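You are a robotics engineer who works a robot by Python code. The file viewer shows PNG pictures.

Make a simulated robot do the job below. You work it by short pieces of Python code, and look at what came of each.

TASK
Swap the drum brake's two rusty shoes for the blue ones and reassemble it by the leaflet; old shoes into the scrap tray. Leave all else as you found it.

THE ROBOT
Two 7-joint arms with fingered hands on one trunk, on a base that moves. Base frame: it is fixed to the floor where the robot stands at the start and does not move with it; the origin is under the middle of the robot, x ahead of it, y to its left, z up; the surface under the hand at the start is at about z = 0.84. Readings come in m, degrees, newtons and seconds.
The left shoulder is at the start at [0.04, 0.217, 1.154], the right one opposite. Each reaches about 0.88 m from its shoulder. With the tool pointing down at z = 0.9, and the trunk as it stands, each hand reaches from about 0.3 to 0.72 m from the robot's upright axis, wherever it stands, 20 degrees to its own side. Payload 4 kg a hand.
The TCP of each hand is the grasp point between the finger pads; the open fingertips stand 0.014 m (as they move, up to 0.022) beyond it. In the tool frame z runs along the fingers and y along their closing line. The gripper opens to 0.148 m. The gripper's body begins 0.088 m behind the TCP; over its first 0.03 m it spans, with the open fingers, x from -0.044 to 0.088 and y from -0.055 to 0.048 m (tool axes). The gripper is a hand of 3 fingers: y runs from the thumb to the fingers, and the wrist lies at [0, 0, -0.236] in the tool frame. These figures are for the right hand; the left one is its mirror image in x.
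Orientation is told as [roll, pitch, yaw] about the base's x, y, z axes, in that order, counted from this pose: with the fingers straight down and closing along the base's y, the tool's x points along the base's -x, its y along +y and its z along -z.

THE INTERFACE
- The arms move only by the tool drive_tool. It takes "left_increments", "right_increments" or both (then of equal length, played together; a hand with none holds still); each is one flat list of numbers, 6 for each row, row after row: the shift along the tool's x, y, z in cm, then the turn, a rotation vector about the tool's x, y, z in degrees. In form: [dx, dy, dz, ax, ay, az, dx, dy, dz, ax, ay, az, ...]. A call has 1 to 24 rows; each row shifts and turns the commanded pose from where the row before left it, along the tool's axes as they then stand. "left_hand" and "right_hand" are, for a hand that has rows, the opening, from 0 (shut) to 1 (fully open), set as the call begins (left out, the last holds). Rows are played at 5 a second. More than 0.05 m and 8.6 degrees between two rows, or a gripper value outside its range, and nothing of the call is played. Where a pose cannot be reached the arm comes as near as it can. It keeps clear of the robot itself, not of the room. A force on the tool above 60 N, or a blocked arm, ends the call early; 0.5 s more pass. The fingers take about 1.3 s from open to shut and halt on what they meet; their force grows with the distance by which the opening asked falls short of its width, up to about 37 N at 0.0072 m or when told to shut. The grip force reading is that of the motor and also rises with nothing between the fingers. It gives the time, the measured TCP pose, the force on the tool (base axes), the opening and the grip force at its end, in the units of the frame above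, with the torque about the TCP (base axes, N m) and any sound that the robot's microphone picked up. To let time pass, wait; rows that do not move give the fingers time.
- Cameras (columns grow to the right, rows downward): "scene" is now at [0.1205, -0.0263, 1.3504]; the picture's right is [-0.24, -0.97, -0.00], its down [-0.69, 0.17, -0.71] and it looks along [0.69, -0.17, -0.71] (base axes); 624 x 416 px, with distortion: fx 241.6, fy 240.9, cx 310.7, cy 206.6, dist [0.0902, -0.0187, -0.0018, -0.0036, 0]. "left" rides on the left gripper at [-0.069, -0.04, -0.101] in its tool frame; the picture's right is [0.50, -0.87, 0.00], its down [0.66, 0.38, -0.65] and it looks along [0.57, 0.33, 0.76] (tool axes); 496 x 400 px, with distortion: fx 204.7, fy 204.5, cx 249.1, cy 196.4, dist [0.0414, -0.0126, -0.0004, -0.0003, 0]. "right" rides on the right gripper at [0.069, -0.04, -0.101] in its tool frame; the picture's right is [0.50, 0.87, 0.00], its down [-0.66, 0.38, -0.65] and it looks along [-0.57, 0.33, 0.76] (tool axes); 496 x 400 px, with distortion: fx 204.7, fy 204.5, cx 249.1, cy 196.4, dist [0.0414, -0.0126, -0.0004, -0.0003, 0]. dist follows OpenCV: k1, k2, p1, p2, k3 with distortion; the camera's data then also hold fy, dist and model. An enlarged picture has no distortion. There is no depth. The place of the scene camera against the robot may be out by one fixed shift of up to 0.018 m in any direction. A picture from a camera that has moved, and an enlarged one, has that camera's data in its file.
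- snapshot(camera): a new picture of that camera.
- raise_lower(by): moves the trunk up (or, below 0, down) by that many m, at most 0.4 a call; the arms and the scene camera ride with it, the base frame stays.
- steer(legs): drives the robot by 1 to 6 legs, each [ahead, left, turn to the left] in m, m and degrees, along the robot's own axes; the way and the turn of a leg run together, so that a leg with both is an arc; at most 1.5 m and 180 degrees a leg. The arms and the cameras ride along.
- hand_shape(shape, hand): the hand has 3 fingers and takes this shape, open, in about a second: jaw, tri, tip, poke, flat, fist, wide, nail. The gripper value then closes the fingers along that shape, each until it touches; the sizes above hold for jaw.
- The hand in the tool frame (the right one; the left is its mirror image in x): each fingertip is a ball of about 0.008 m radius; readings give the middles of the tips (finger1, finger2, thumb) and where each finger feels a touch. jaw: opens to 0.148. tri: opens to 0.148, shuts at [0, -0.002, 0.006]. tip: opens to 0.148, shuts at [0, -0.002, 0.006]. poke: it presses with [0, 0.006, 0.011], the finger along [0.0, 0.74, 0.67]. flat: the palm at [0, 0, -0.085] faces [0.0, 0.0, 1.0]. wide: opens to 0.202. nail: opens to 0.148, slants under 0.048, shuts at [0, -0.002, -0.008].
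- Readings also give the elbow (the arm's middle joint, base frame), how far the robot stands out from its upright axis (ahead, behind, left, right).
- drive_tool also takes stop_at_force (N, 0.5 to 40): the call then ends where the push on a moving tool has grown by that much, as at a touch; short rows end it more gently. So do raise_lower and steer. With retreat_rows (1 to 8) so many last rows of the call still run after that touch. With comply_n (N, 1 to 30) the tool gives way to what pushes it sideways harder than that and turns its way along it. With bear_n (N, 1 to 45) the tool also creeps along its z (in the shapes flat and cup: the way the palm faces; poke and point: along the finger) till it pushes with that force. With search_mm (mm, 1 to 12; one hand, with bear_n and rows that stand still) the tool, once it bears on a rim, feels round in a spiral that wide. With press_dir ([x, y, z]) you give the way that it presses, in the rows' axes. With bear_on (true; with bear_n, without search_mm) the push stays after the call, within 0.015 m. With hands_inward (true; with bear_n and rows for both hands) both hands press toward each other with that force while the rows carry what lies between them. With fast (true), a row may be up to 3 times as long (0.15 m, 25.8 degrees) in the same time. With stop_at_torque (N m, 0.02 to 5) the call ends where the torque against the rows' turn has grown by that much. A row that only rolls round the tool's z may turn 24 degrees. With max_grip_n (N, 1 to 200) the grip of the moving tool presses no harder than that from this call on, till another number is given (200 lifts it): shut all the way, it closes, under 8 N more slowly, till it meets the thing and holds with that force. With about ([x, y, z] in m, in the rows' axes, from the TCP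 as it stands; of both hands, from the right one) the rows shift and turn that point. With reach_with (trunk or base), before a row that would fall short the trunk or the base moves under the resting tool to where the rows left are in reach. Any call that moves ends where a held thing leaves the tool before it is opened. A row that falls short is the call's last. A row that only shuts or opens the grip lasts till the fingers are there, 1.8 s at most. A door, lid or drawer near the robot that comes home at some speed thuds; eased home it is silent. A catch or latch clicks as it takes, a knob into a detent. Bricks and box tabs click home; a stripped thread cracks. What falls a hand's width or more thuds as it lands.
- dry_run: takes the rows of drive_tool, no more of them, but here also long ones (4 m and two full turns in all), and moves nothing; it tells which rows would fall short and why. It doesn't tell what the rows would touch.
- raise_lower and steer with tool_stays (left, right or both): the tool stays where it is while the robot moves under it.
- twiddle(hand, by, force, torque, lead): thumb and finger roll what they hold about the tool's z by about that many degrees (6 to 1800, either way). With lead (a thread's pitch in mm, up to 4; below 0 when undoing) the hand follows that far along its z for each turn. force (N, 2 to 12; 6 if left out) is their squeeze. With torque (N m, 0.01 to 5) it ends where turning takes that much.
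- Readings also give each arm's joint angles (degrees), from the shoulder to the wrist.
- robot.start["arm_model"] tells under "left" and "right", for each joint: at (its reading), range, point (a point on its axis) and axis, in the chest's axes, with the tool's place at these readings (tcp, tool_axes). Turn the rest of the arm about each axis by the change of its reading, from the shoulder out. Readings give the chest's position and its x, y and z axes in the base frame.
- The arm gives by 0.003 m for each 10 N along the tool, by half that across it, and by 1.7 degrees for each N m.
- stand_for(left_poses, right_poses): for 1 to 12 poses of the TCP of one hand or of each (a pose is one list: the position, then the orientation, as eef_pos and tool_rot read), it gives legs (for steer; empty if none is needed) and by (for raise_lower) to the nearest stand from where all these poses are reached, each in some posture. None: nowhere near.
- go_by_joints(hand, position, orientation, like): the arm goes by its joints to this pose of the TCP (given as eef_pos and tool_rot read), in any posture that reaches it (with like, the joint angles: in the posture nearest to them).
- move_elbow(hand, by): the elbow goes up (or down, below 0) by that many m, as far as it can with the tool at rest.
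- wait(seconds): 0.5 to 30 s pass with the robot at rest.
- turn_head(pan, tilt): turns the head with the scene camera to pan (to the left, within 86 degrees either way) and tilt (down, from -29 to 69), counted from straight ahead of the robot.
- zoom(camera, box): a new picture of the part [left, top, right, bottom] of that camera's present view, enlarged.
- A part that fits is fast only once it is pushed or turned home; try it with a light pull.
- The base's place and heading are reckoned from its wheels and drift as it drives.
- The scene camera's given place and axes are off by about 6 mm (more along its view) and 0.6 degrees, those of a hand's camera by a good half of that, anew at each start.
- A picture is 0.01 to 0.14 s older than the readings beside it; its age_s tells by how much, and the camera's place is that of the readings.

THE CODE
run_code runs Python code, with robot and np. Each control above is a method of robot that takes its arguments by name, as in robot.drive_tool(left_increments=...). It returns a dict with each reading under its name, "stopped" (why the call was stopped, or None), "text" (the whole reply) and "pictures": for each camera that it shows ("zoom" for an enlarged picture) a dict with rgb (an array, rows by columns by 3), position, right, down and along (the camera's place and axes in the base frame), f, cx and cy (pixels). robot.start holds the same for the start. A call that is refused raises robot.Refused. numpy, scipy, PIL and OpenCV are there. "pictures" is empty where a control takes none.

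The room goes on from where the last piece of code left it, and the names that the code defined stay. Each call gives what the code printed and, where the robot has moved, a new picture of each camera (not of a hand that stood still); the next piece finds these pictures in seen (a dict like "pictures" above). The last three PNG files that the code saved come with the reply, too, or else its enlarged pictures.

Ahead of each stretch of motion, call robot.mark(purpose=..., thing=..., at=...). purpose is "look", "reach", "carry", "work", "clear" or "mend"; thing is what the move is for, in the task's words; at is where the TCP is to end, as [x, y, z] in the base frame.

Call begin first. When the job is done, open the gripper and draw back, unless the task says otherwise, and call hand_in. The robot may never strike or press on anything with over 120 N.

Request:
begin()

```text
The code runs in /workdir/runs/start0.
t: 0.0
left_eef_pos: [0.4536, 0.0074, 1.1765]
left_tool_rot: [-0.1, 0.2, 0.1]
left_ft_force: [0.2, -0.8, -0.9]
left_moment: [0.01, -0.04, 0.0]
left_width: 0.1479
left_gripper_force: 0.1
left_shape: jaw
left_fingertips: [[-0.0715, 0.0409, 0.006], [0.0706, 0.0412, 0.0055], [-0.0004, -0.0815, 0.0058]]
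left_joint angles: [123.1, 11.7, -91.0, 82.5, -101.3, 123.4, -59.6]
left_elbow: [0.3466, 0.2599, 1.3529]
right_eef_pos: [0.3626, -0.406, 1.137]
right_tool_rot: [0.1, 0.0, -0.2]
right_ft_force: [0.4, -0.6, -0.4]
right_moment: [-0.03, 0.01, 0.01]
right_width: 0.1479
right_gripper_force: 0.1
right_shape: jaw
right_fingertips: [[0.0703, 0.0405, 0.0058], [-0.0711, 0.0411, 0.0062], [0.0004, -0.0821, 0.0059]]
right_joint angles: [-10.1, 122.4, 25.5, 108.6, -91.8, 110.8, 83.4]
right_elbow: [0.1037, -0.5174, 1.3541]
trunk travel left (down, up): [-0.325, 0.181]
robot x, y, heading: [0.0035, 0.0002, 0.2]
stands out: [0.548, 0.276, 0.321, 0.6]
chest position: [0.0046, -0.0023, 1.154]
chest axes: [[1.0, 0.0, -0.0037], [0.0, 1.0, 0.0017], [0.0037, -0.0017, 1.0]]
head pan, tilt: [-14.1, 44.8]
at 0 s; pictures: scene, right, left
```

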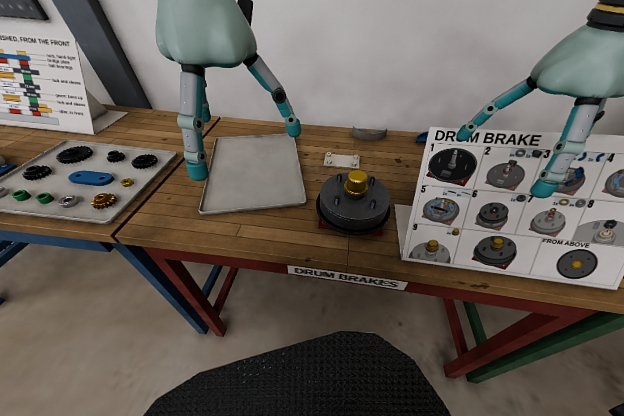

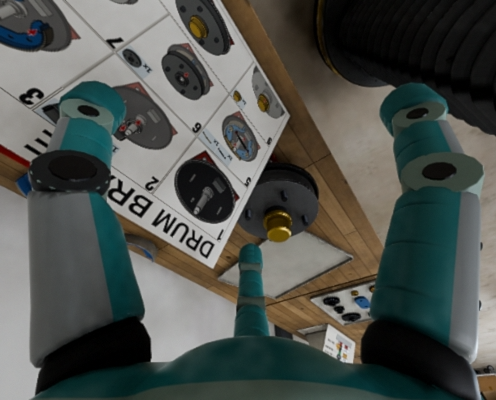

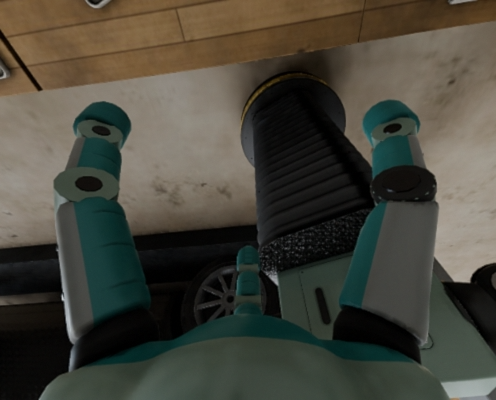

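```python
from PIL import Image
import os
print(robot.start.keys())
print({k:(v if k!='rgb' else v.shape) for k,v in robot.start['pictures']['scene'].items()})
def z(cam,box,name):
    r=robot.zoom(camera=cam,box=box)
    p=r['pictures']['zoom']
    Image.fromarray(p['rgb']).save(name)
    return p
p=z('scene',[400,115,624,300],'a.png'); print({k:(v if k!='rgb' else v.shape) for k,v in p.items()})
p=z('scene',[290,120,440,245],'b.png')
p=z('right',[0,0,300,270],'c.png')
```

```text
dict_keys(['stopped', 'text', 't', 'left_eef_pos', 'left_tool_rot', 'left_ft_force', 'left_moment', 'left_width', 'left_gripper_force', 'left_shape', 'left_fingertips', 'left_joint angles', 'left_elbow', 'right_eef_pos', 'right_tool_rot', 'right_ft_force', 'right_moment', 'right_width', 'right_gripper_force', 'right_shape', 'right_fingertips', 'right_joint angles', 'right_elbow', 'trunk travel left (down, up)', 'robot x, y, heading', 'stands out', 'chest position', 'chest axes', 'head pan, tilt', 'pictures', 'arm_model'])
{'position': array([ 0.1205, -0.0263,  1.3504]), 'right': array([-2.434e-01, -9.699e-01, -7.000e-04]), 'down': array([-0.686 ,  0.1727, -0.7068]), 'along': array([ 0.6857, -0.1715, -0.7074]), 'f': 241.6, 'cx': 310.7, 'cy': 206.6, 'fy': 240.9, 'dist': array([ 0.0902, -0.0187, -0.0018, -0.0036,  0.    ]), 'model': 'radial', 'age_s': 0.037, 'rgb': (416, 624, 3)}
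{'position': array([ 0.1205, -0.0263,  1.3504]), 'right': array([-2.434e-01, -9.699e-01, -7.000e-04]), 'down': array([-0.686 ,  0.1727, -0.7068]), 'along': array([ 0.6857, -0.1715, -0.7074]), 'f': 550.0, 'cx': -66.5, 'cy': 204.4, 'age_s': 0.037, 'rgb': (414, 624, 3)}
at 0 s; pictures: a.png, b.png, c.png
```

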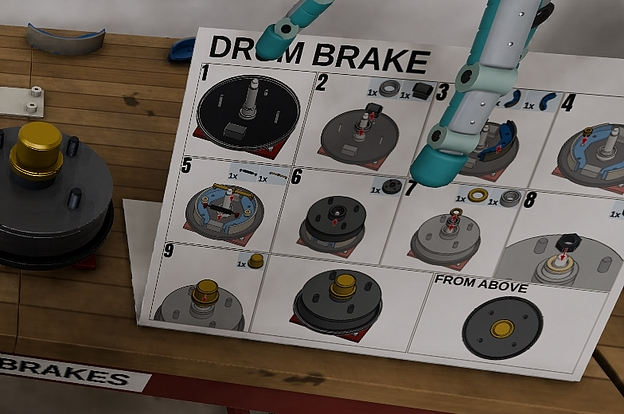

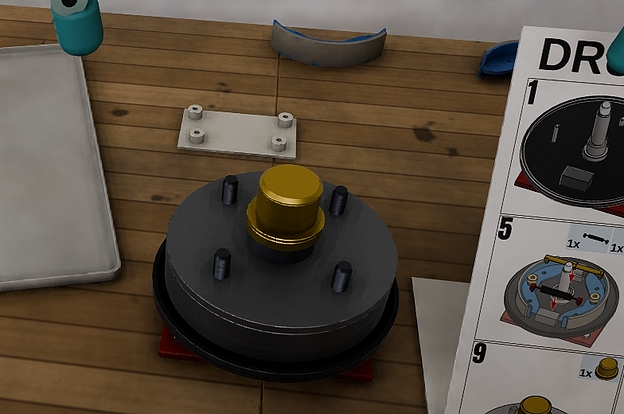

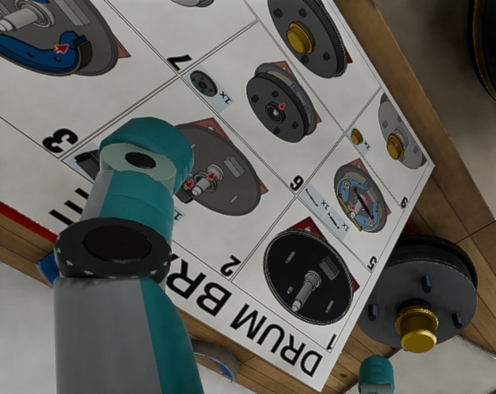

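```python
p=z('scene',[420,140,524,200],'a.png')
p=z('scene',[515,140,624,210],'b.png')
p=z('scene',[412,180,516,240],'c.png')
```

```text
at 0 s; pictures: a.png, b.png, c.png
```

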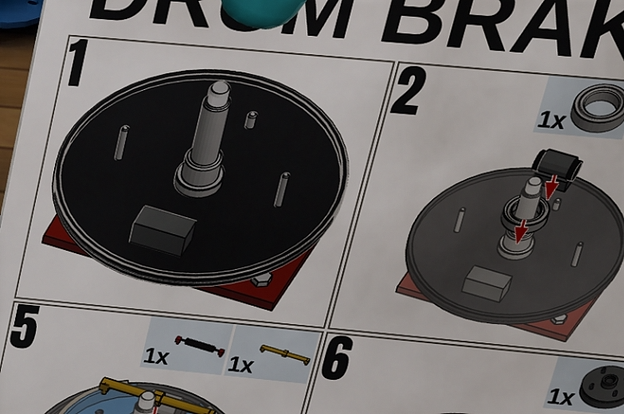

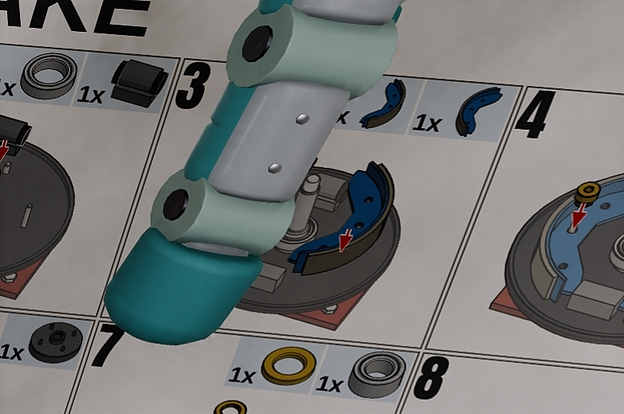

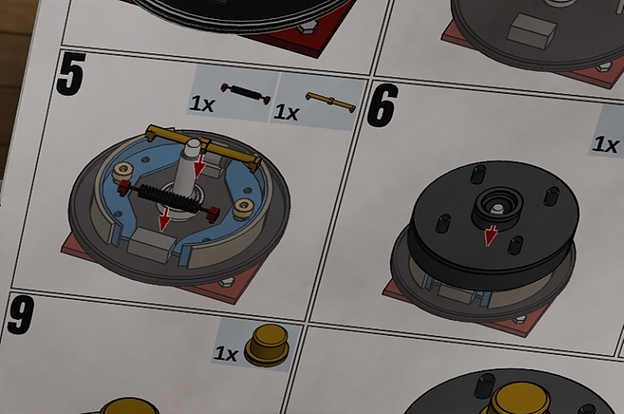

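```python
p=z('scene',[515,190,624,255],'a.png')
p=z('scene',[410,220,520,280],'b.png')
p=z('scene',[515,230,624,295],'c.png')
```

```text
at 0 s; pictures: a.png, b.png, c.png
```

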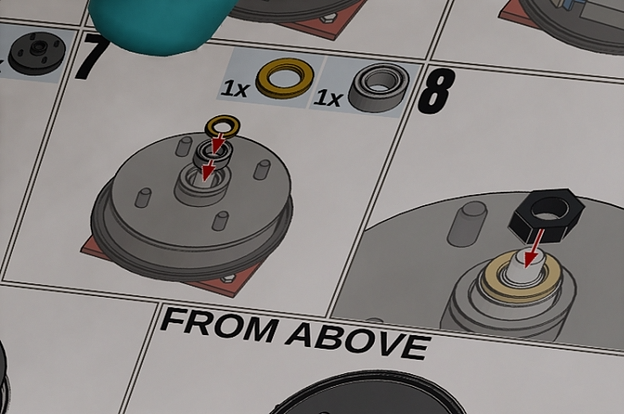

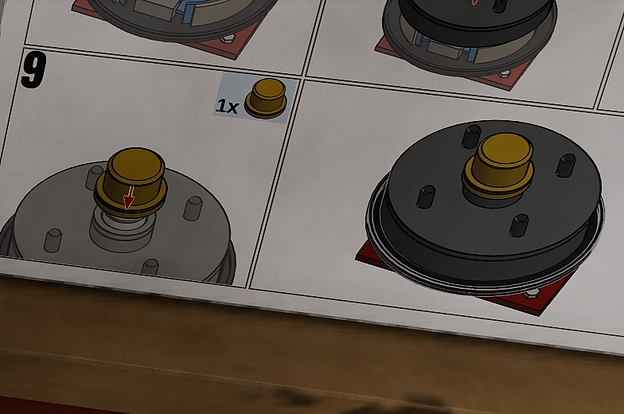

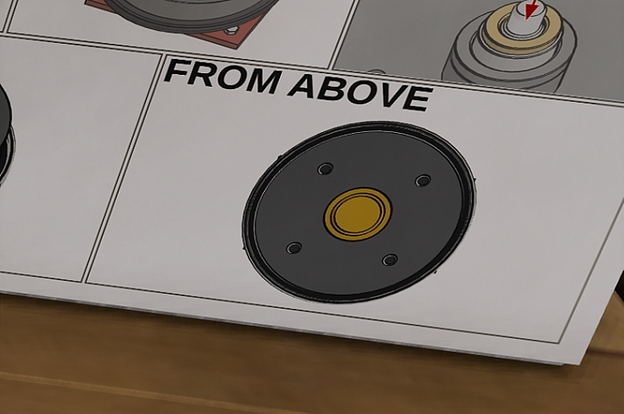

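```python
import cv2
def ray(p,u,v):
    fx=p['f']; fy=p.get('fy',fx)
    if 'dist' in p and p['dist'] is not None:
        K=np.array([[fx,0,p['cx']],[0,fy,p['cy']],[0,0,1.]])
        xy=cv2.undistortPoints(np.array([[[u,v]]],float),K,np.array(p['dist'],float))[0,0]
    else:
        xy=[(u-p['cx'])/fx,(v-p['cy'])/fy]
    d=np.array(p['along'])+xy[0]*np.array(p['right'])+xy[1]*np.array(p['down'])
    return np.array(p['position']),d/np.linalg.norm(d)
def onz(p,u,v,zz):
    o,d=ray(p,u,v); return o+d*(zz-o[2])/d[2]
def proj(p,X):
    X=np.atleast_2d(np.array(X,float))-np.array(p['position'])
    c=np.stack([X@p['right'],X@p['down'],X@p['along']],1)
    fx=p['f']; fy=p.get('fy',fx)
    x=c[:,0]/c[:,2]; y=c[:,1]/c[:,2]
    if 'dist' in p and p['dist'] is not None:
        k1,k2,p1,p2,k3=p['dist']; r2=x*x+y*y; s=1+k1*r2+k2*r2*r2+k3*r2**3
        x,y=x*s+2*p1*x*y+p2*(r2+2*x*x), y*s+p1*(r2+2*y*y)+2*p2*x*y
    return np.stack([x*fx+p['cx'],y*fy+p['cy']],1)
def tri(obs):
    A=np.zeros((3,3));b=np.zeros(3)
    for p,u,v in obs:
        o,d=ray(p,u,v); M=np.eye(3)-np.outer(d,d); A+=M;b+=M@o
    X=np.linalg.solve(A,b)
    return X,[np.linalg.norm(np.cross(X-ray(p,u,v)[0],ray(p,u,v)[1])) for p,u,v in obs]
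S0=robot.start['pictures']['scene']; R0=robot.start['pictures']['right']; L0=robot.start['pictures']['left']
np.set_printoptions(precision=4,suppress=True,linewidth=150)
for n,(u,v) in dict(trayFL=(199,214),trayFR=(306,205),trayBL=(216,137),trayBR=(298,134),plate=(342,161),shoe=(369,137),shoe2=(422,140),leafFL=(402,260),leafR=(617,290),leafback=(395,205),edge1=(130,247),edge2=(500,298),back=(330,125),redL=(318,229),redR=(383,234)).items():
    print(n,onz(S0,u,v,0.84))
print(tri([(S0,357.5,176),(R0,278,234)]))
print(robot.start['arm_model'])
robot.mark(purpose='look',thing='leaflet',at=robot.start['right_eef_pos'])
r=robot.turn_head(pan=-40,tilt=42)
print(r['text'])
```

```text
trayFL [0.6633 0.1645 0.84  ]
trayFR [ 0.6253 -0.138   0.84  ]
trayBL [1.0976 0.1251 0.84  ]
trayBR [ 1.0488 -0.204   0.84  ]
plate [ 0.8167 -0.3189  0.84  ]
shoe [ 0.9512 -0.483   0.84  ]
shoe2 [ 0.8722 -0.6749  0.84  ]
leafFL [ 0.3834 -0.3199  0.84  ]
leafR [ 0.2179 -0.7113  0.84  ]
leafback [ 0.5602 -0.3956  0.84  ]
edge1 [0.586 0.314 0.84 ]
edge2 [ 0.2546 -0.469   0.84  ]
back [ 1.0919 -0.3584  0.84  ]
redL [ 0.5262 -0.1483  0.84  ]
redR [ 0.4676 -0.3119  0.84  ]
(array([ 0.5365, -0.2457,  0.9927]), [np.float64(0.002491716913926734), np.float64(0.0024917169139267222)])
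{'left': {'at': [123.11, 11.73, -90.96, 82.49, -101.34, 123.44, -59.58], 'range': [[-66.0, 170.0], [-23.0, 147.0], [-147.0, 147.0], [2.0, 144.0], [-164.0, 164.0], [-164.0, 164.0], [-172.0, 172.0]], 'point': [[0.0357, 0.1484, 0.0007], [0.0357, 0.2185, 0.0006], [0.1254, 0.2409, 0.0595], [0.3399, 0.2637, 0.1999], [0.3889, 0.1897, 0.2305], [0.4426, 0.0114, 0.2624], [0.4429, 0.0112, 0.2074]], 'axis': [[0.0, -1.0, 0.0017], [-0.5493, 0.0014, 0.8356], [-0.8182, -0.2042, -0.5375], [0.5464, 0.015, -0.8374], [-0.2845, 0.9437, -0.1687], [0.4335, 0.75, 0.4996], [-0.0059, 0.0042, 1.0]], 'slides': [False, False, False, False, False, False, False], 'tcp': [0.444, 0.0105, 0.0267], 'tool_axes': [[-1.0, -0.0026, -0.0059], [-0.0025, 1.0, -0.0042], [0.0059, -0.0042, -1.0]]}, 'right': {'at': [-10.13, 122.43, 25.48, 108.64, -91.78, 110.81, 83.39], 'range': [[-66.0, 170.0], [-23.0, 147.0], [-147.0, 147.0], [2.0, 144.0], [-164.0, 164.0], [-164.0, 164.0], [-172.0, 172.0]], 'point': [[0.0357, -0.1444, 0.0012], [0.0357, -0.2146, 0.0013], [0.0458, -0.307, 0.0594], [0.0981, -0.5156, 0.2008], [0.1874, -0.494, 0.2198], [0.3522, -0.4017, 0.2239], [0.3526, -0.4019, 0.1689]], 'axis': [[0.0, -1.0, 0.0017], [-0.985, 0.0003, 0.1723], [0.0924, -0.8432, 0.5297], [-0.2924, 0.4855, 0.8239], [0.8724, 0.4884, 0.0218], [0.1051, 0.8588, -0.5014], [0.0077, -0.0023, -1.0]], 'slides': [False, False, False, False, False, False, False], 'tcp': [0.354, -0.4023, -0.0118], 'tool_axes': [[-1.0, 0.0018, -0.0077], [0.0018, 1.0, -0.0023], [0.0077, -0.0023, -1.0]]}}
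t: 1.3
left_eef_pos: [0.4533, 0.0076, 1.1763]
left_tool_rot: [-0.1, 0.2, 0.1]
left_ft_force: [0.3, -0.2, 0.0]
left_moment: [0.01, -0.01, 0.0]
left_width: 0.1479
left_gripper_force: 0.0
left_shape: jaw
left_fingertips: [[-0.0715, 0.0409, 0.006], [0.0706, 0.0412, 0.0055], [-0.0004, -0.0815, 0.0058]]
left_joint angles: [123.1, 11.7, -91.0, 82.5, -101.3, 123.5, -59.6]
left_elbow: [0.3466, 0.2599, 1.3529]
right_eef_pos: [0.3628, -0.4064, 1.1369]
right_tool_rot: [0.1, 0.0, -0.2]
right_ft_force: [0.7, -0.1, -0.4]
right_moment: [0.03, 0.0, 0.01]
right_width: 0.1479
right_gripper_force: 0.1
right_shape: jaw
right_fingertips: [[0.0703, 0.0405, 0.0058], [-0.0711, 0.0411, 0.0062], [0.0004, -0.0821, 0.0059]]
right_joint angles: [-10.2, 122.4, 25.4, 108.5, -91.8, 110.8, 83.2]
right_elbow: [0.1037, -0.5174, 1.3541]
trunk travel left (down, up): [-0.325, 0.181]
robot x, y, heading: [0.0035, 0.0002, 0.2]
stands out: [0.547, 0.276, 0.321, 0.6]
chest position: [0.0046, -0.0022, 1.154]
chest axes: [[1.0, 0.0, -0.0037], [0.0, 1.0, 0.0017], [0.0037, -0.0017, 1.0]]
head pan, tilt: [-39.9, 42.1]
at 1 s; pictures: scene
```

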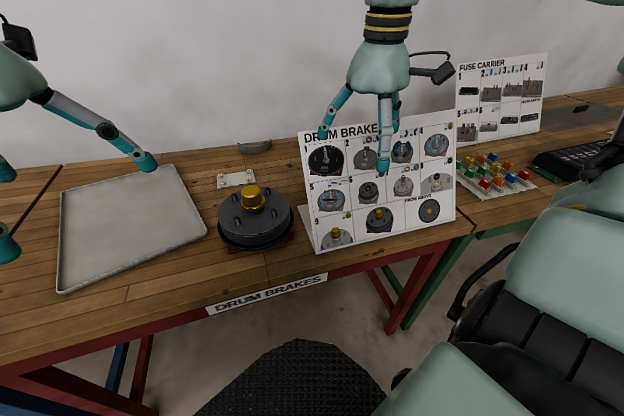

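```python
S1=r['pictures']['scene']
p=z('scene',[385,115,460,170],'a.png')
p=z('scene',[385,155,460,205],'b.png')
p=z('scene',[205,125,305,200],'c.png')
```

```text
Traceback (most recent call last):
  File "code5", line 2, in <module>
    S1=r['pictures']['scene']
       ~~~~~~~~~~~~~^^^^^^^^^
KeyError: 'scene'
at 1 s; pictures: none, as the robot has not moved
```

```python
S1=seen['scene']
p=z('scene',[385,115,460,170],'a.png')
p=z('scene',[385,155,460,205],'b.png')
p=z('scene',[205,125,305,200],'c.png')
```

```text
at 1 s; pictures: a.png, b.png, c.png
```

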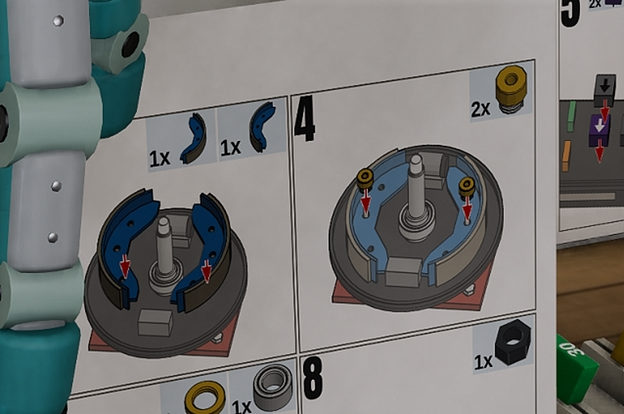

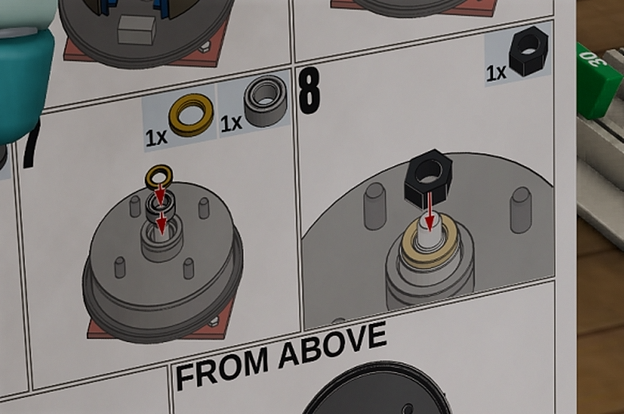

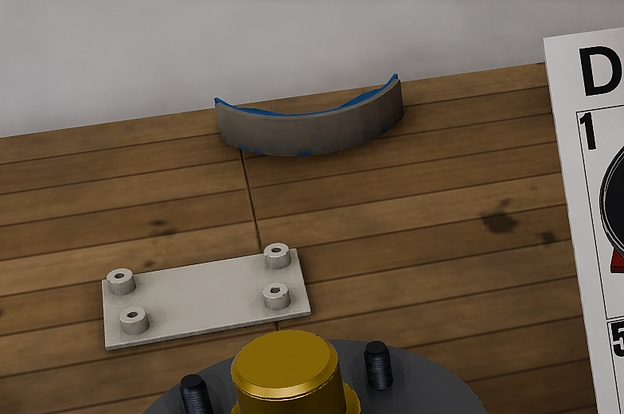

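```python
Ra=z('right',[200,140,370,310],'a.png')
Rb=z('right',[0,150,230,300],'b.png')
Lz=z('left',[0,0,496,200],'c.png')
```

```text
at 1 s; pictures: a.png, b.png, c.png
```

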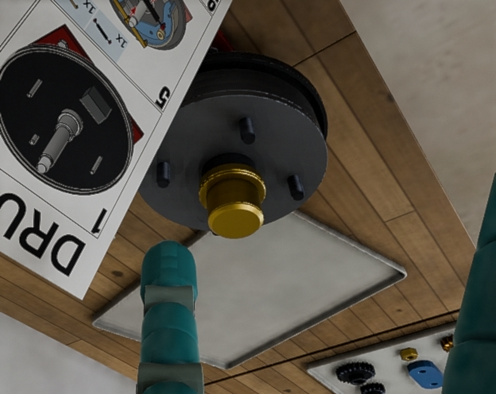

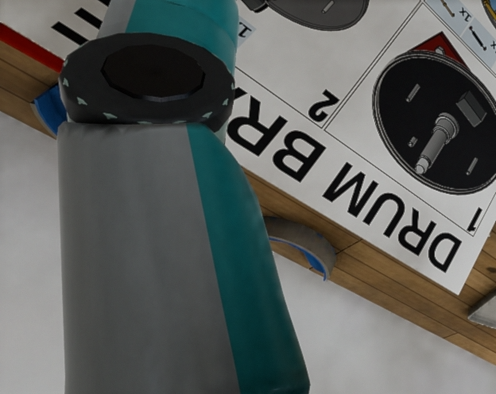

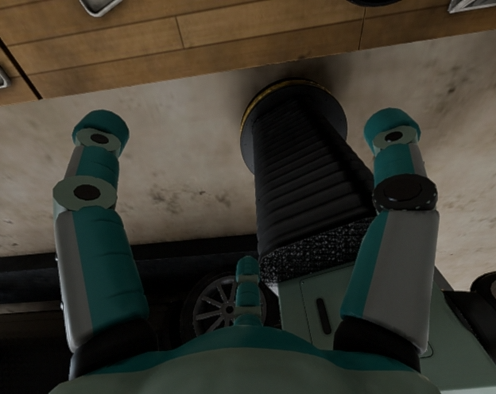

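```python
print('tray FL',tri([(S0,199,212),(S1,56,292),(Ra,408,274)]))
print('tray BR',tri([(S0,298,134),(S1,173,164),(Ra,92,323)]))
print('tray BL',tri([(S0,216,137),(S1,61,192),(Ra,226,369)]))
print('tray FR',tri([(S0,306,203),(S1,207,236)]))
print('leaf TL',tri([(S0,429,127),(S1,298,132),(Ra,83,299)]))
print('leaf BL',tri([(S0,402,260),(S1,316,253),(R0,290,116)]))
print('captop',tri([(S0,357.5,176),(S1,251,191),(Ra,235,220)]))
for (u,v) in [(290,73),(241,125),(346,120)]:
    for zz in [0.0,0.1,0.2]: print(onz(L0,u,v,zz))
for (u,v) in [(340,332),(410,355),(450,414),(145,414),(200,372)]:
    print([onz(S0,u,v,zz) for zz in [0.3,1.0,1.15]])
for (u,v) in [(0,95),(248,62),(496,25)]: print(onz(L0,u,v,0.84))
for (u,v) in [(0,385),(230,295),(472,231)]: print(onz(S1,u,v,0.84))
```

```text
tray FL (array([0.6486, 0.1557, 0.8585]), [np.float64(0.0026788102823109535), np.float64(0.004394299351629529), np.float64(0.006294062577101439)])
tray BR (array([ 0.9841, -0.1855,  0.8714]), [np.float64(0.007325822261086174), np.float64(0.008674553546771548), np.float64(0.008647312883847678)])
tray BL (array([1.0515, 0.1182, 0.8559]), [np.float64(0.007268873051769361), np.float64(0.002677882238340815), np.float64(0.009932062319850237)])
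tray FR (array([ 0.5956, -0.1317,  0.8741]), [np.float64(0.0027125294672523097), np.float64(0.0027125294672524776)])
leaf TL (array([ 0.5123, -0.3722,  1.1114]), [np.float64(0.0023241187592157224), np.float64(0.0033885472640868327), np.float64(0.0030446687309699074)])
leaf BL (array([ 0.3766, -0.3141,  0.8568]), [np.float64(0.003485717359791015), np.float64(0.003978733138274922), np.float64(0.001376957472478392)])
captop (array([ 0.5346, -0.246 ,  0.9958]), [np.float64(0.0022920694872380046), np.float64(0.00253849284901853), np.float64(0.0033760280204407967)])
[ 0.2144 -0.1133  0.    ]
[ 0.2385 -0.107   0.1   ]
[ 0.2626 -0.1008  0.2   ]
[0.1056 0.2605 0.    ]
[0.1382 0.2375 0.1   ]
[0.1709 0.2145 0.2   ]
[-0.193  -0.3168  0.    ]
[-0.137  -0.2946  0.1   ]
[-0.081  -0.2724  0.2   ]
[array([ 0.4217, -0.2225,  0.3   ]), array([ 0.221 , -0.0917,  1.    ]), array([ 0.178 , -0.0637,  1.15  ])]
[array([ 0.2884, -0.4499,  0.3   ]), array([ 0.1765, -0.1676,  1.    ]), array([ 0.1525, -0.1071,  1.15  ])]
[array([ 0.117 , -0.4859,  0.3   ]), array([ 0.1193, -0.1796,  1.    ]), array([ 0.1198, -0.114 ,  1.15  ])]
[array([0.3594, 0.4537, 0.3   ]), array([0.2002, 0.1338, 1.    ]), array([0.1661, 0.0653, 1.15  ])]
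[array([0.4274, 0.2996, 0.3   ]), array([0.2229, 0.0824, 1.    ]), array([0.179 , 0.0359, 1.15  ])]
[0.6558 0.4402 0.84  ]
[ 0.4698 -0.0021  0.84  ]
[ 0.3128 -0.3719  0.84  ]
[0.5258 0.2408 0.84  ]
[ 0.4266 -0.1058  0.84  ]
[ 0.171  -0.7107  0.84  ]
at 1 s; pictures: none, as the robot has not moved
```

```python
robot.mark(purpose='reach',thing='drum brake',at=[0.51,-0.26,1.33])
r=robot.raise_lower(by=0.16); print(r['stopped'])
r=robot.steer(legs=[[0.105,-0.074,-23.1]]); print(r['stopped'])
r=robot.turn_head(pan=-5,tilt=52)
print(r['text'])
```

```text
None
None
t: 7.7
left_eef_pos: [0.5068, -0.2607, 1.337]
left_tool_rot: [-0.1, 0.1, -22.7]
left_ft_force: [-0.2, 0.6, 0.0]
left_moment: [-0.02, -0.01, 0.01]
left_width: 0.1479
left_gripper_force: 0.0
left_shape: jaw
left_fingertips: [[-0.0715, 0.0409, 0.006], [0.0706, 0.0412, 0.0055], [-0.0004, -0.0815, 0.0058]]
left_joint angles: [123.0, 11.7, -90.9, 82.6, -101.5, 123.6, -59.5]
left_elbow: [0.5068, 0.0169, 1.5138]
right_eef_pos: [0.2631, -0.6065, 1.2982]
right_tool_rot: [0.1, -0.1, -22.9]
right_ft_force: [0.1, 0.0, 1.1]
right_moment: [0.03, 0.02, 0.01]
right_width: 0.1479
right_gripper_force: 0.1
right_shape: jaw
right_fingertips: [[0.0703, 0.0405, 0.0058], [-0.0711, 0.0411, 0.0062], [0.0004, -0.0821, 0.0059]]
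right_joint angles: [-10.1, 122.3, 25.5, 108.7, -91.9, 110.9, 83.4]
right_elbow: [-0.0181, -0.6083, 1.515]
trunk travel left (down, up): [-0.485, 0.02]
robot x, y, heading: [0.085, -0.0945, -22.8]
stands out: [0.548, 0.276, 0.32, 0.601]
chest position: [0.0917, -0.0947, 1.3145]
chest axes: [[0.9222, -0.3867, -0.0038], [0.3867, 0.9222, 0.0018], [0.0028, -0.0031, 1.0]]
head pan, tilt: [-5.1, 51.9]
at 8 s; pictures: scene, right, left
```

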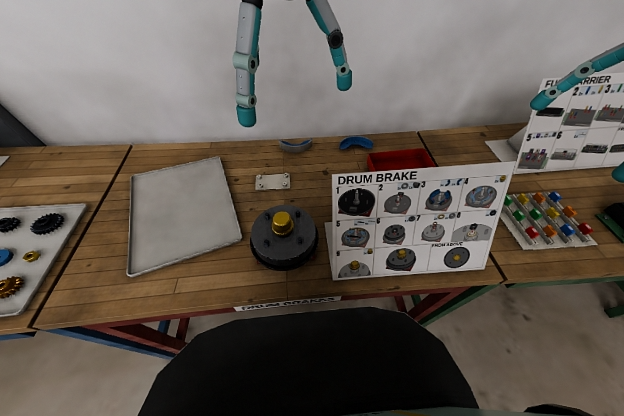

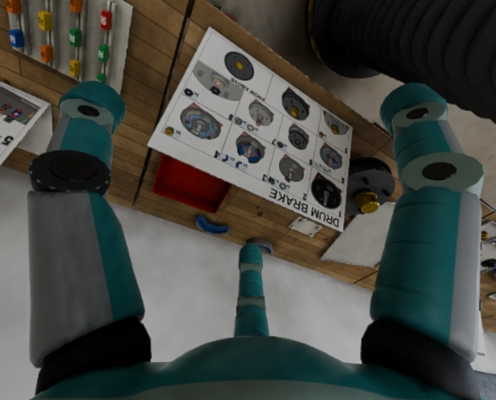

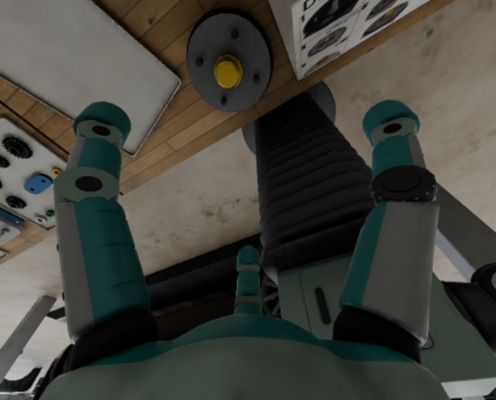

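```python
S2=seen['scene'];R2=seen['right'];L2=seen['left']
S2a=z('scene',[270,110,440,200],'a.png')
R2a=z('right',[140,140,290,270],'b.png')
L2a=z('left',[175,0,295,120],'c.png')
```

```text
at 8 s; pictures: a.png, b.png, c.png
```

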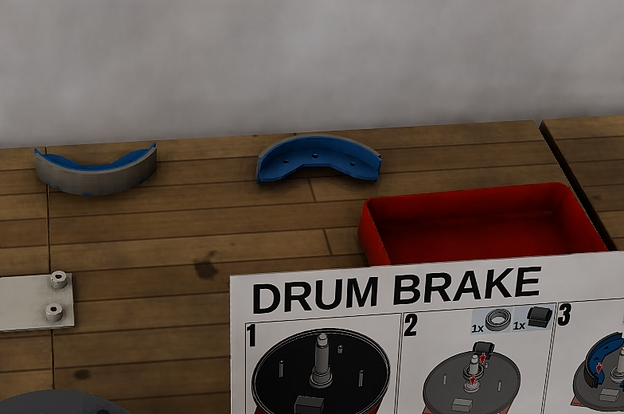

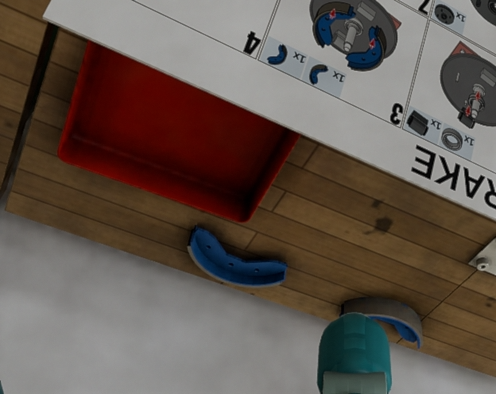

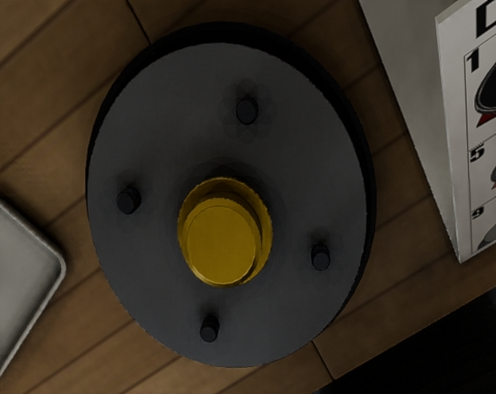

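```python
S2b=z('scene',[232,195,340,275],'a.png')
S2c=z('scene',[100,140,320,290],'b.png')
R2b=z('right',[280,140,410,250],'c.png')
```

```text
at 8 s; pictures: a.png, b.png, c.png
```

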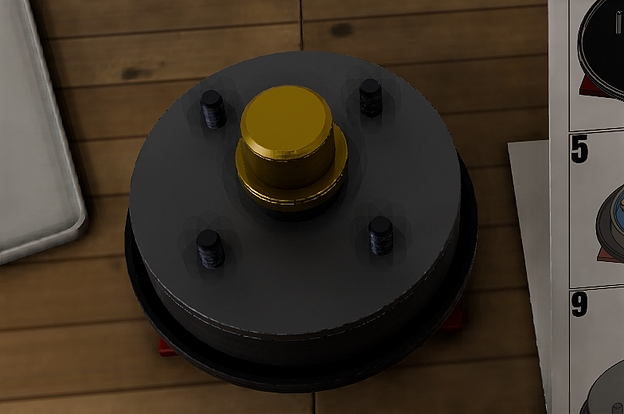

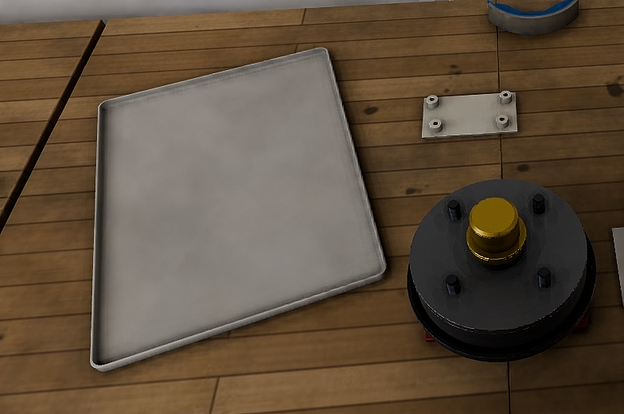

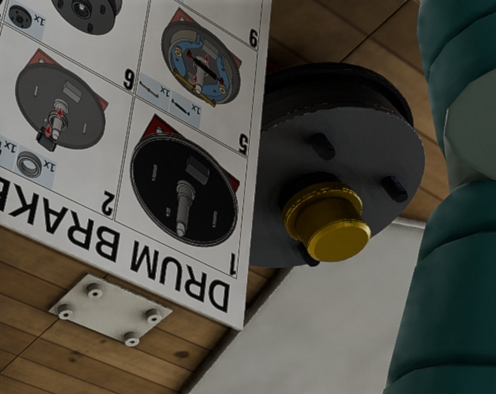

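```python
from scipy.spatial.transform import Rotation as Rot
TH=-22.9
RW=Rot.from_euler('z',TH,degrees=True).as_matrix()
def toW(X): return RW.T@np.array(X)
def toB(X): return RW@np.array(X)
def T(name,obs):
    X,e=tri(obs); print(name,'W',toW(X),'err',np.round(np.array(e)*1000,1)); return toW(X)
T('captop',[(S2b,287,120),(L2a,222,242),(R2b,339,240)])
T('studFL',[(S2b,208,239),(L2a,209,330)])
T('studFR',[(S2b,381,226),(L2a,321,259),(R2b,389,184)])
print('--')
T('studFL',[(S2b,208,239),(L2a,209,330),(R2b,400,196)])
T('studFR',[(S2b,381,226),(L2a,321,259),(R2b,326,153)])
T('studBL',[(S2b,211,98),(L2a,126,203)])
T('studBR',[(S2b,370,87),(L2a,247,112)])
T('boss BR',[(S2c,506,95),(R2b,65,314)])
T('boss FR',[(S2c,503,120),(R2b,95,292)])
T('boss BL',[(S2c,432,100),(R2b,132,342)])
T('boss FL',[(S2c,436,124),(R2b,153,319)])
T('shoe2 L',[(S2a,258,158),(R2a,287,266)])
T('shoe2 R',[(S2a,381,158),(R2a,189,245)])
T('shoe1 L',[(S2a,35,149),(R2a,420,349)])
T('bin BL',[(S2a,366,198),(R2a,246,221)])
T('bin BR',[(S2a,566,183),(R2a,58,157)])
T('table BR',[(S2a,538,121),(R2a,7,210)])
T('leafTL',[(S2a,230,276),(R2b,242,330)])
T('leafTR',[(S2,515,162),(R2,148,146)])
T('leafBR',[(S2,485,269),(R2,210,27)])
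T('leafBL',[(S2,333,279),(L2a,459,262)])
T('crack',[(S2b,313,393),(L2a,313,342)])
print(toW(S2['position']),toW(L2['position']),toW(R2['position']),toW([0.085,-0.0945,0]))
```

```text
captop W [ 0.5862 -0.012   0.9942] err [6.5 6.3 5.4]
studFL W [0.5453 0.0295 0.9663] err [4.2 4.2]
studFR W [ 0.5345 -0.0501  0.9957] err [11.  16.5 14.9]
--
studFL W [0.5442 0.03   0.9591] err [5.4 5.3 4.8]
studFR W [ 0.5445 -0.0538  0.9578] err [6.6 7.  4.5]
studBL W [0.6259 0.0295 0.9731] err [4.7 4.7]
studBR W [ 0.6263 -0.0525  0.9718] err [5.7 5.7]
boss BR W [ 0.875  -0.0249  0.8615] err [7. 7.]
boss FR W [ 0.8289 -0.02    0.8622] err [6.8 6.8]
boss BL W [0.875  0.0735 0.8613] err [6.5 6.5]
boss FL W [0.8317 0.0666 0.8608] err [6.1 6.1]
shoe2 L W [ 1.0083 -0.2475  0.8738] err [19.3 19.3]
shoe2 R W [ 1.0083 -0.3795  0.8802] err [6.8 6.8]
shoe1 L W [ 1.0544 -0.004   0.8806] err [8.2 8.2]
bin BL W [ 0.9211 -0.3398  0.897 ] err [9.1 9.1]
bin BR W [ 0.928  -0.5503  0.8981] err [7.2 7.2]
table BR W [ 1.0823 -0.5883  0.8611] err [8. 8.]
leafTL W [ 0.6157 -0.1419  1.1114] err [3.2 3.2]
leafTR W [ 0.6148 -0.5541  1.1122] err [1.7 1.7]
leafBR W [ 0.4663 -0.5525  0.8642] err [3.5 3.5]
leafBL W [ 0.4727 -0.1338  0.8628] err [6.9 6.9]
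crack W [ 0.4887 -0.0158  0.9039] err [3.6 3.6]
[ 0.2304 -0.0603  1.5001] [ 0.637  -0.0819  1.4375] [ 0.4103 -0.4968  1.3983] [ 0.1151 -0.054   0.    ]
at 8 s; pictures: none, as the robot has not moved
```

```python
from PIL import ImageDraw
R0T=np.diag([-1.,1.,-1.])
def Rtool(rpy): return Rot.from_euler('xyz',rpy,degrees=True).as_matrix()@R0T
def tips(r,h):
    R=Rtool(r[h+'_tool_rot']); return np.array(r[h+'_eef_pos'])+np.array(r[h+'_fingertips'])@R.T
def overlay(p,pts,name,rad=None,scale=1):
    im=Image.fromarray(p['rgb']).resize((p['rgb'].shape[1]*scale,p['rgb'].shape[0]*scale),Image.BICUBIC); d=ImageDraw.Draw(im)
    for X in pts:
        u,v=(proj(p,X)[0]+0.5)*scale-0.5
        rr=1.2 if rad is None else rad*p['f']*scale/((np.array(X)-p['position'])@p['along'])
        d.ellipse([u-rr,v-rr,u+rr,v+rr],outline=(255,0,0))
    im.save(name)
r2=r
p=robot.zoom(camera='scene',box=[200,0,400,140])['pictures']['zoom']; S2h=p
overlay(p,tips(r,'left'),'a.png',0.008)
overlay(L2,tips(r,'left'),'b.png',0.008,2)
overlay(S0,list(tips(robot.start,'left'))+list(tips(robot.start,'right')),'c.png',0.008,2)
# check convention
Rl=Rtool(r['left_tool_rot']); print(Rl.T@(L2['position']-np.array(r['left_eef_pos'])),Rl.T@L2['right'],Rl.T@L2['down'],Rl.T@L2['along'])
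```

```text
[-0.0684 -0.0394 -0.1006] [ 0.4999 -0.8661  0.0022] [ 0.6551  0.3764 -0.6551] [0.5665 0.3289 0.7555]
at 8 s; pictures: a.png, b.png, c.png
```

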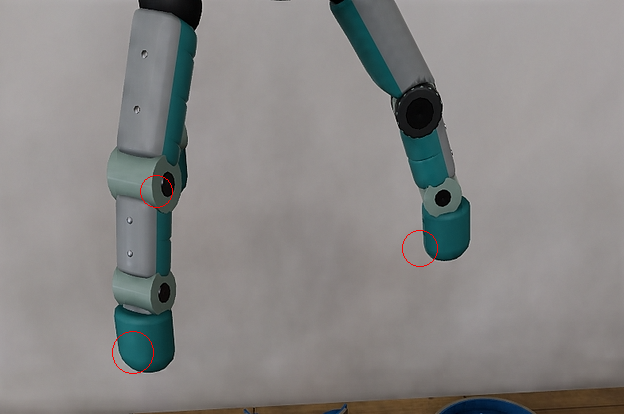

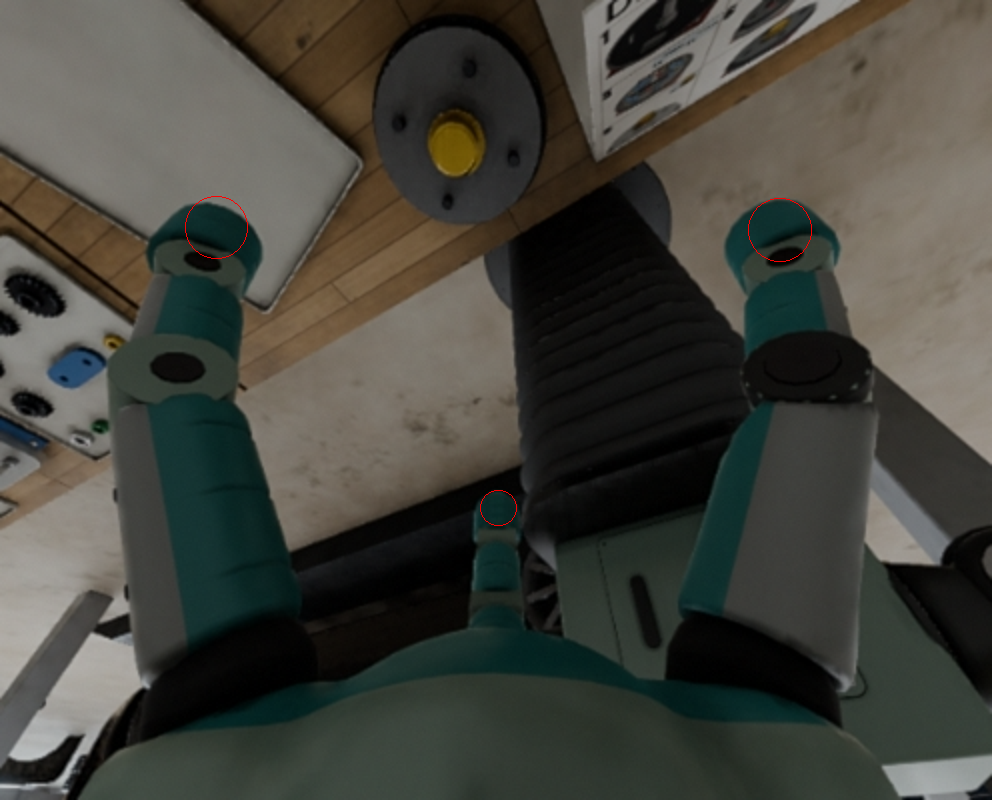

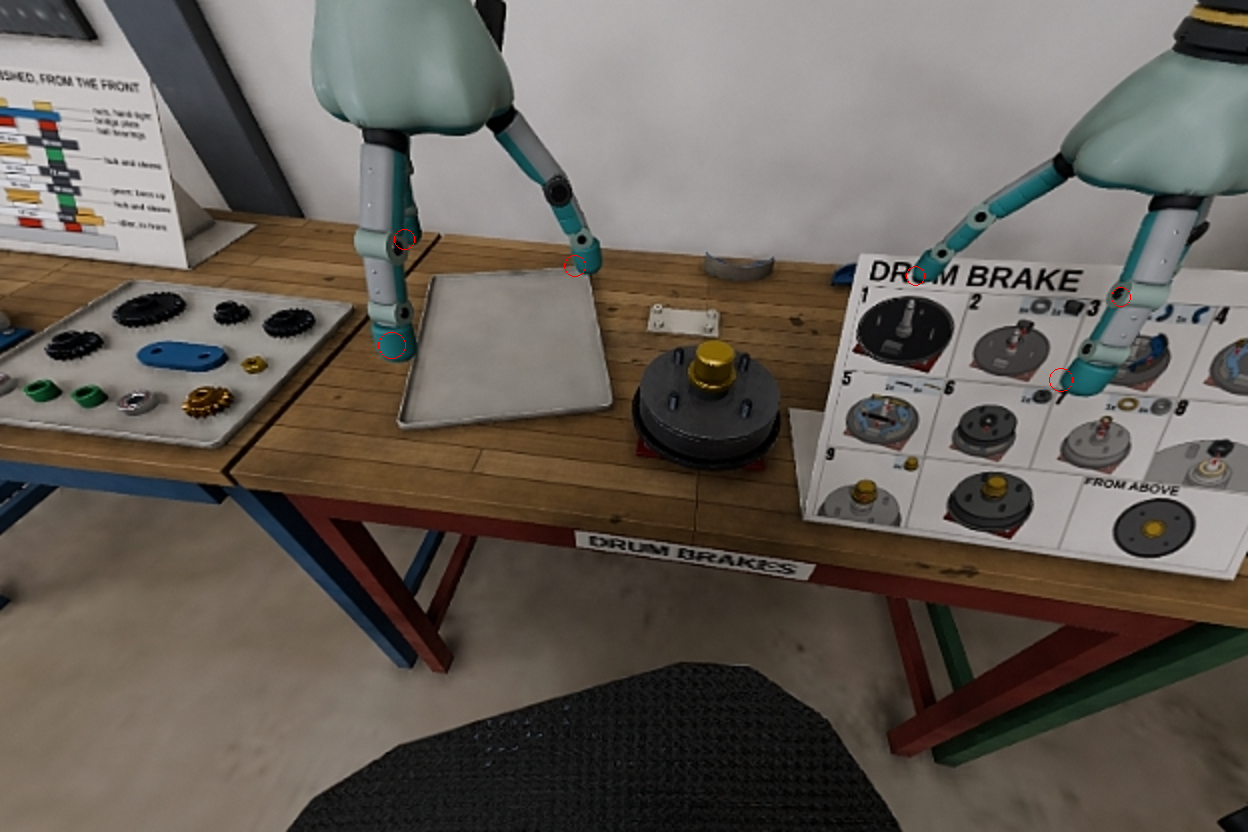

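```python
ST={'r':r}
HIST=[]
def upd(r):
    ST['r']=r; return r
def pose(h='left',r=None):
    r=r or ST['r']
    return toW(r[h+'_eef_pos']), RW.T@Rtool(r[h+'_tool_rot'])
def RD(yaw=0,tilt=None):
    # tool down with yaw (deg, bench frame); tilt = rotation vector in deg (bench frame), applied after
    R=Rot.from_euler('z',yaw,degrees=True).as_matrix()@R0T
    if tilt is not None: R=Rot.from_rotvec(np.radians(tilt)).as_matrix()@R
    return R
def mkrows(p0,R0,wps,step=0.04,ang=8.0):
    rows=[];p=np.array(p0,float);R=R0.copy()
    for w in wps:
        q=np.array(w[0],float); Q=R if (len(w)<2 or w[1] is None) else w[1]
        s=w[2] if len(w)>2 else step
        rv=Rot.from_matrix(R.T@Q).as_rotvec()
        n=max(1,int(np.ceil(np.linalg.norm(q-p)/s-1e-6)),int(np.ceil(np.degrees(np.linalg.norm(rv))/ang-1e-6)))
        dp=(q-p)/n; dR=Rot.from_rotvec(rv/n).as_matrix()
        for i in range(n):
            rows.append(list(R.T@dp*100)+list(np.degrees(rv/n))); p=p+dp; R=R@dR
    return rows
def flat(rows): return [float(round(x,4)) for row in rows for x in row]
def show(r,h='left'):
    p,R=pose(h,r)
    e=Rot.from_matrix(R@R0T).as_euler('xyz',degrees=True)
    print(h,'t',r['t'],'W',p,'rpy',np.round(e,1),'F',np.round(RW.T@r[h+'_ft_force'],1),'M',np.round(RW.T@r[h+'_moment'],2),'w',r[h+'_width'],'g',r[h+'_gripper_force'],'stop',r['stopped'])
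    ex={k:v for k,v in r.items() if k not in BASEKEYS and k!='pictures'}
    if ex: print('   ',ex)
BASEKEYS=set(robot.start.keys())
def go(wps,h='left',hand=None,step=0.04,ang=8.0,hold=0,quiet=False,**kw):
    p,R=pose(h)
    rows=mkrows(p,R,wps,step,ang)+[[0]*6]*hold
    out=None
    for i in range(0,len(rows),24):
        a={h+'_increments':flat(rows[i:i+24])}
        if hand is not None and i==0: a[h+'_hand']=float(hand)
        out=upd(robot.drive_tool(**a,**kw))
        if out['stopped']: break
    if not quiet: show(out,h)
    return out
def dry(wps,h='left',step=0.04):
    p,R=pose(h); rows=mkrows(p,R,wps,10,170)
    return robot.dry_run(**{h+'_increments':flat(rows)})['text']
def grip(v,h='left',n=1,**kw):
    out=upd(robot.drive_tool(**{h+'_increments':[0]*6*n,h+'_hand':float(v)},**kw)); show(out,h); return out
def op(w): return min(1.0,w/0.148)
def mark(purpose,thing,atW): robot.mark(purpose=purpose,thing=thing,at=[float(x) for x in np.round(toB(atW),4)])
def snap(cam='left'):
    return list(robot.snapshot(camera=cam)['pictures'].values())[0]
mark('reach','dust cap',[0.586,-0.008,0.987])
r=go([([0.586,-0.008,1.10],RD(0),0.045),([0.586,-0.008,1.05],RD(0),0.025)],hand=op(0.085))
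print(r['text'])
```

```text
left t 10.7 W [ 0.5824 -0.0033  1.0522] rpy [-0.1  0.1  0.2] F [ 0.6 -0.2  0.6] M [-0.03  0.03  0.01] w 0.0855 g 0.1 stop None
    {"left joints allow a turn about the tool's z of": [140.0, -240.0]}
t: 10.7
left_eef_pos: [0.5352, -0.2297, 1.0522]
left_tool_rot: [-0.1, 0.1, -22.7]
left_ft_force: [0.5, -0.4, 0.6]
left_moment: [-0.02, 0.04, 0.01]
left_width: 0.0855
left_gripper_force: 0.1
left_shape: jaw
left_fingertips: [[-0.0427, 0.0252, 0.0059], [0.0434, 0.0253, 0.0056], [-0.0004, -0.0506, 0.0061]]
left_joint angles: [92.8, 20.1, -98.6, 101.8, -119.1, 98.4, -38.5]
left_elbow: [0.5681, 0.0472, 1.3278]
right_eef_pos: [0.2631, -0.6063, 1.2983]
right_tool_rot: [0.1, -0.1, -22.9]
right_ft_force: [-0.3, 0.3, 0.0]
right_moment: [0.02, -0.01, 0.01]
right_width: 0.1479
right_gripper_force: 0.1
right_shape: jaw
right_fingertips: [[0.0703, 0.0405, 0.0058], [-0.0711, 0.0411, 0.0062], [0.0004, -0.0821, 0.0059]]
right_joint angles: [-10.0, 122.3, 25.5, 108.6, -91.8, 111.1, 83.2]
right_elbow: [-0.0174, -0.6092, 1.5135]
left joints allow a turn about the tool's z of: [140.0, -240.0]
trunk travel left (down, up): [-0.485, 0.02]
robot x, y, heading: [0.085, -0.0945, -22.8]
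stands out: [0.563, 0.276, 0.373, 0.601]
chest position: [0.0904, -0.0936, 1.3134]
chest axes: [[0.9222, -0.3867, -0.0039], [0.3867, 0.9222, 0.0015], [0.003, -0.0029, 1.0]]
head pan, tilt: [-5.1, 51.9]
at 11 s; pictures: scene, left
```

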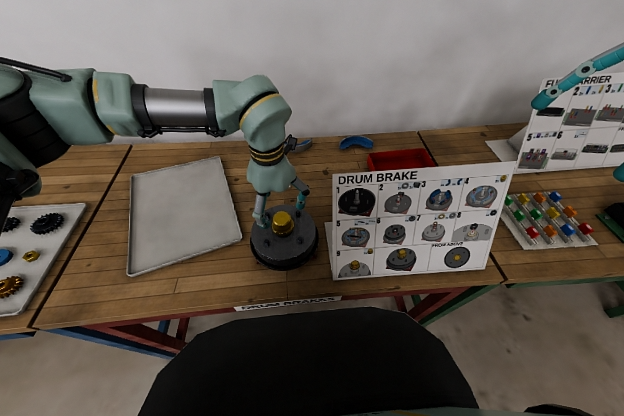

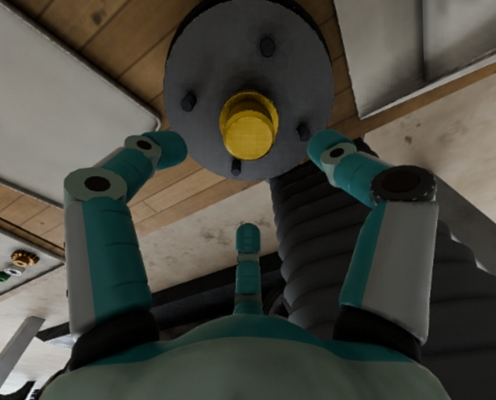

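```python
L3=seen['left'];S3=seen['scene'];r3=r
print(L3['position'],toW(L3['position']))
L3a=z('left',[150,0,350,190],'a.png')
L3b=z('left',[205,80,295,170],'b.png')
S3a=z('scene',[220,140,350,280],'c.png')
print(toW(L3a['position']))
```

```text
[ 0.5837 -0.294   1.1513] [ 0.6521 -0.0437  1.1513]
[ 0.6521 -0.0437  1.1513]
at 11 s; pictures: a.png, b.png, c.png
```

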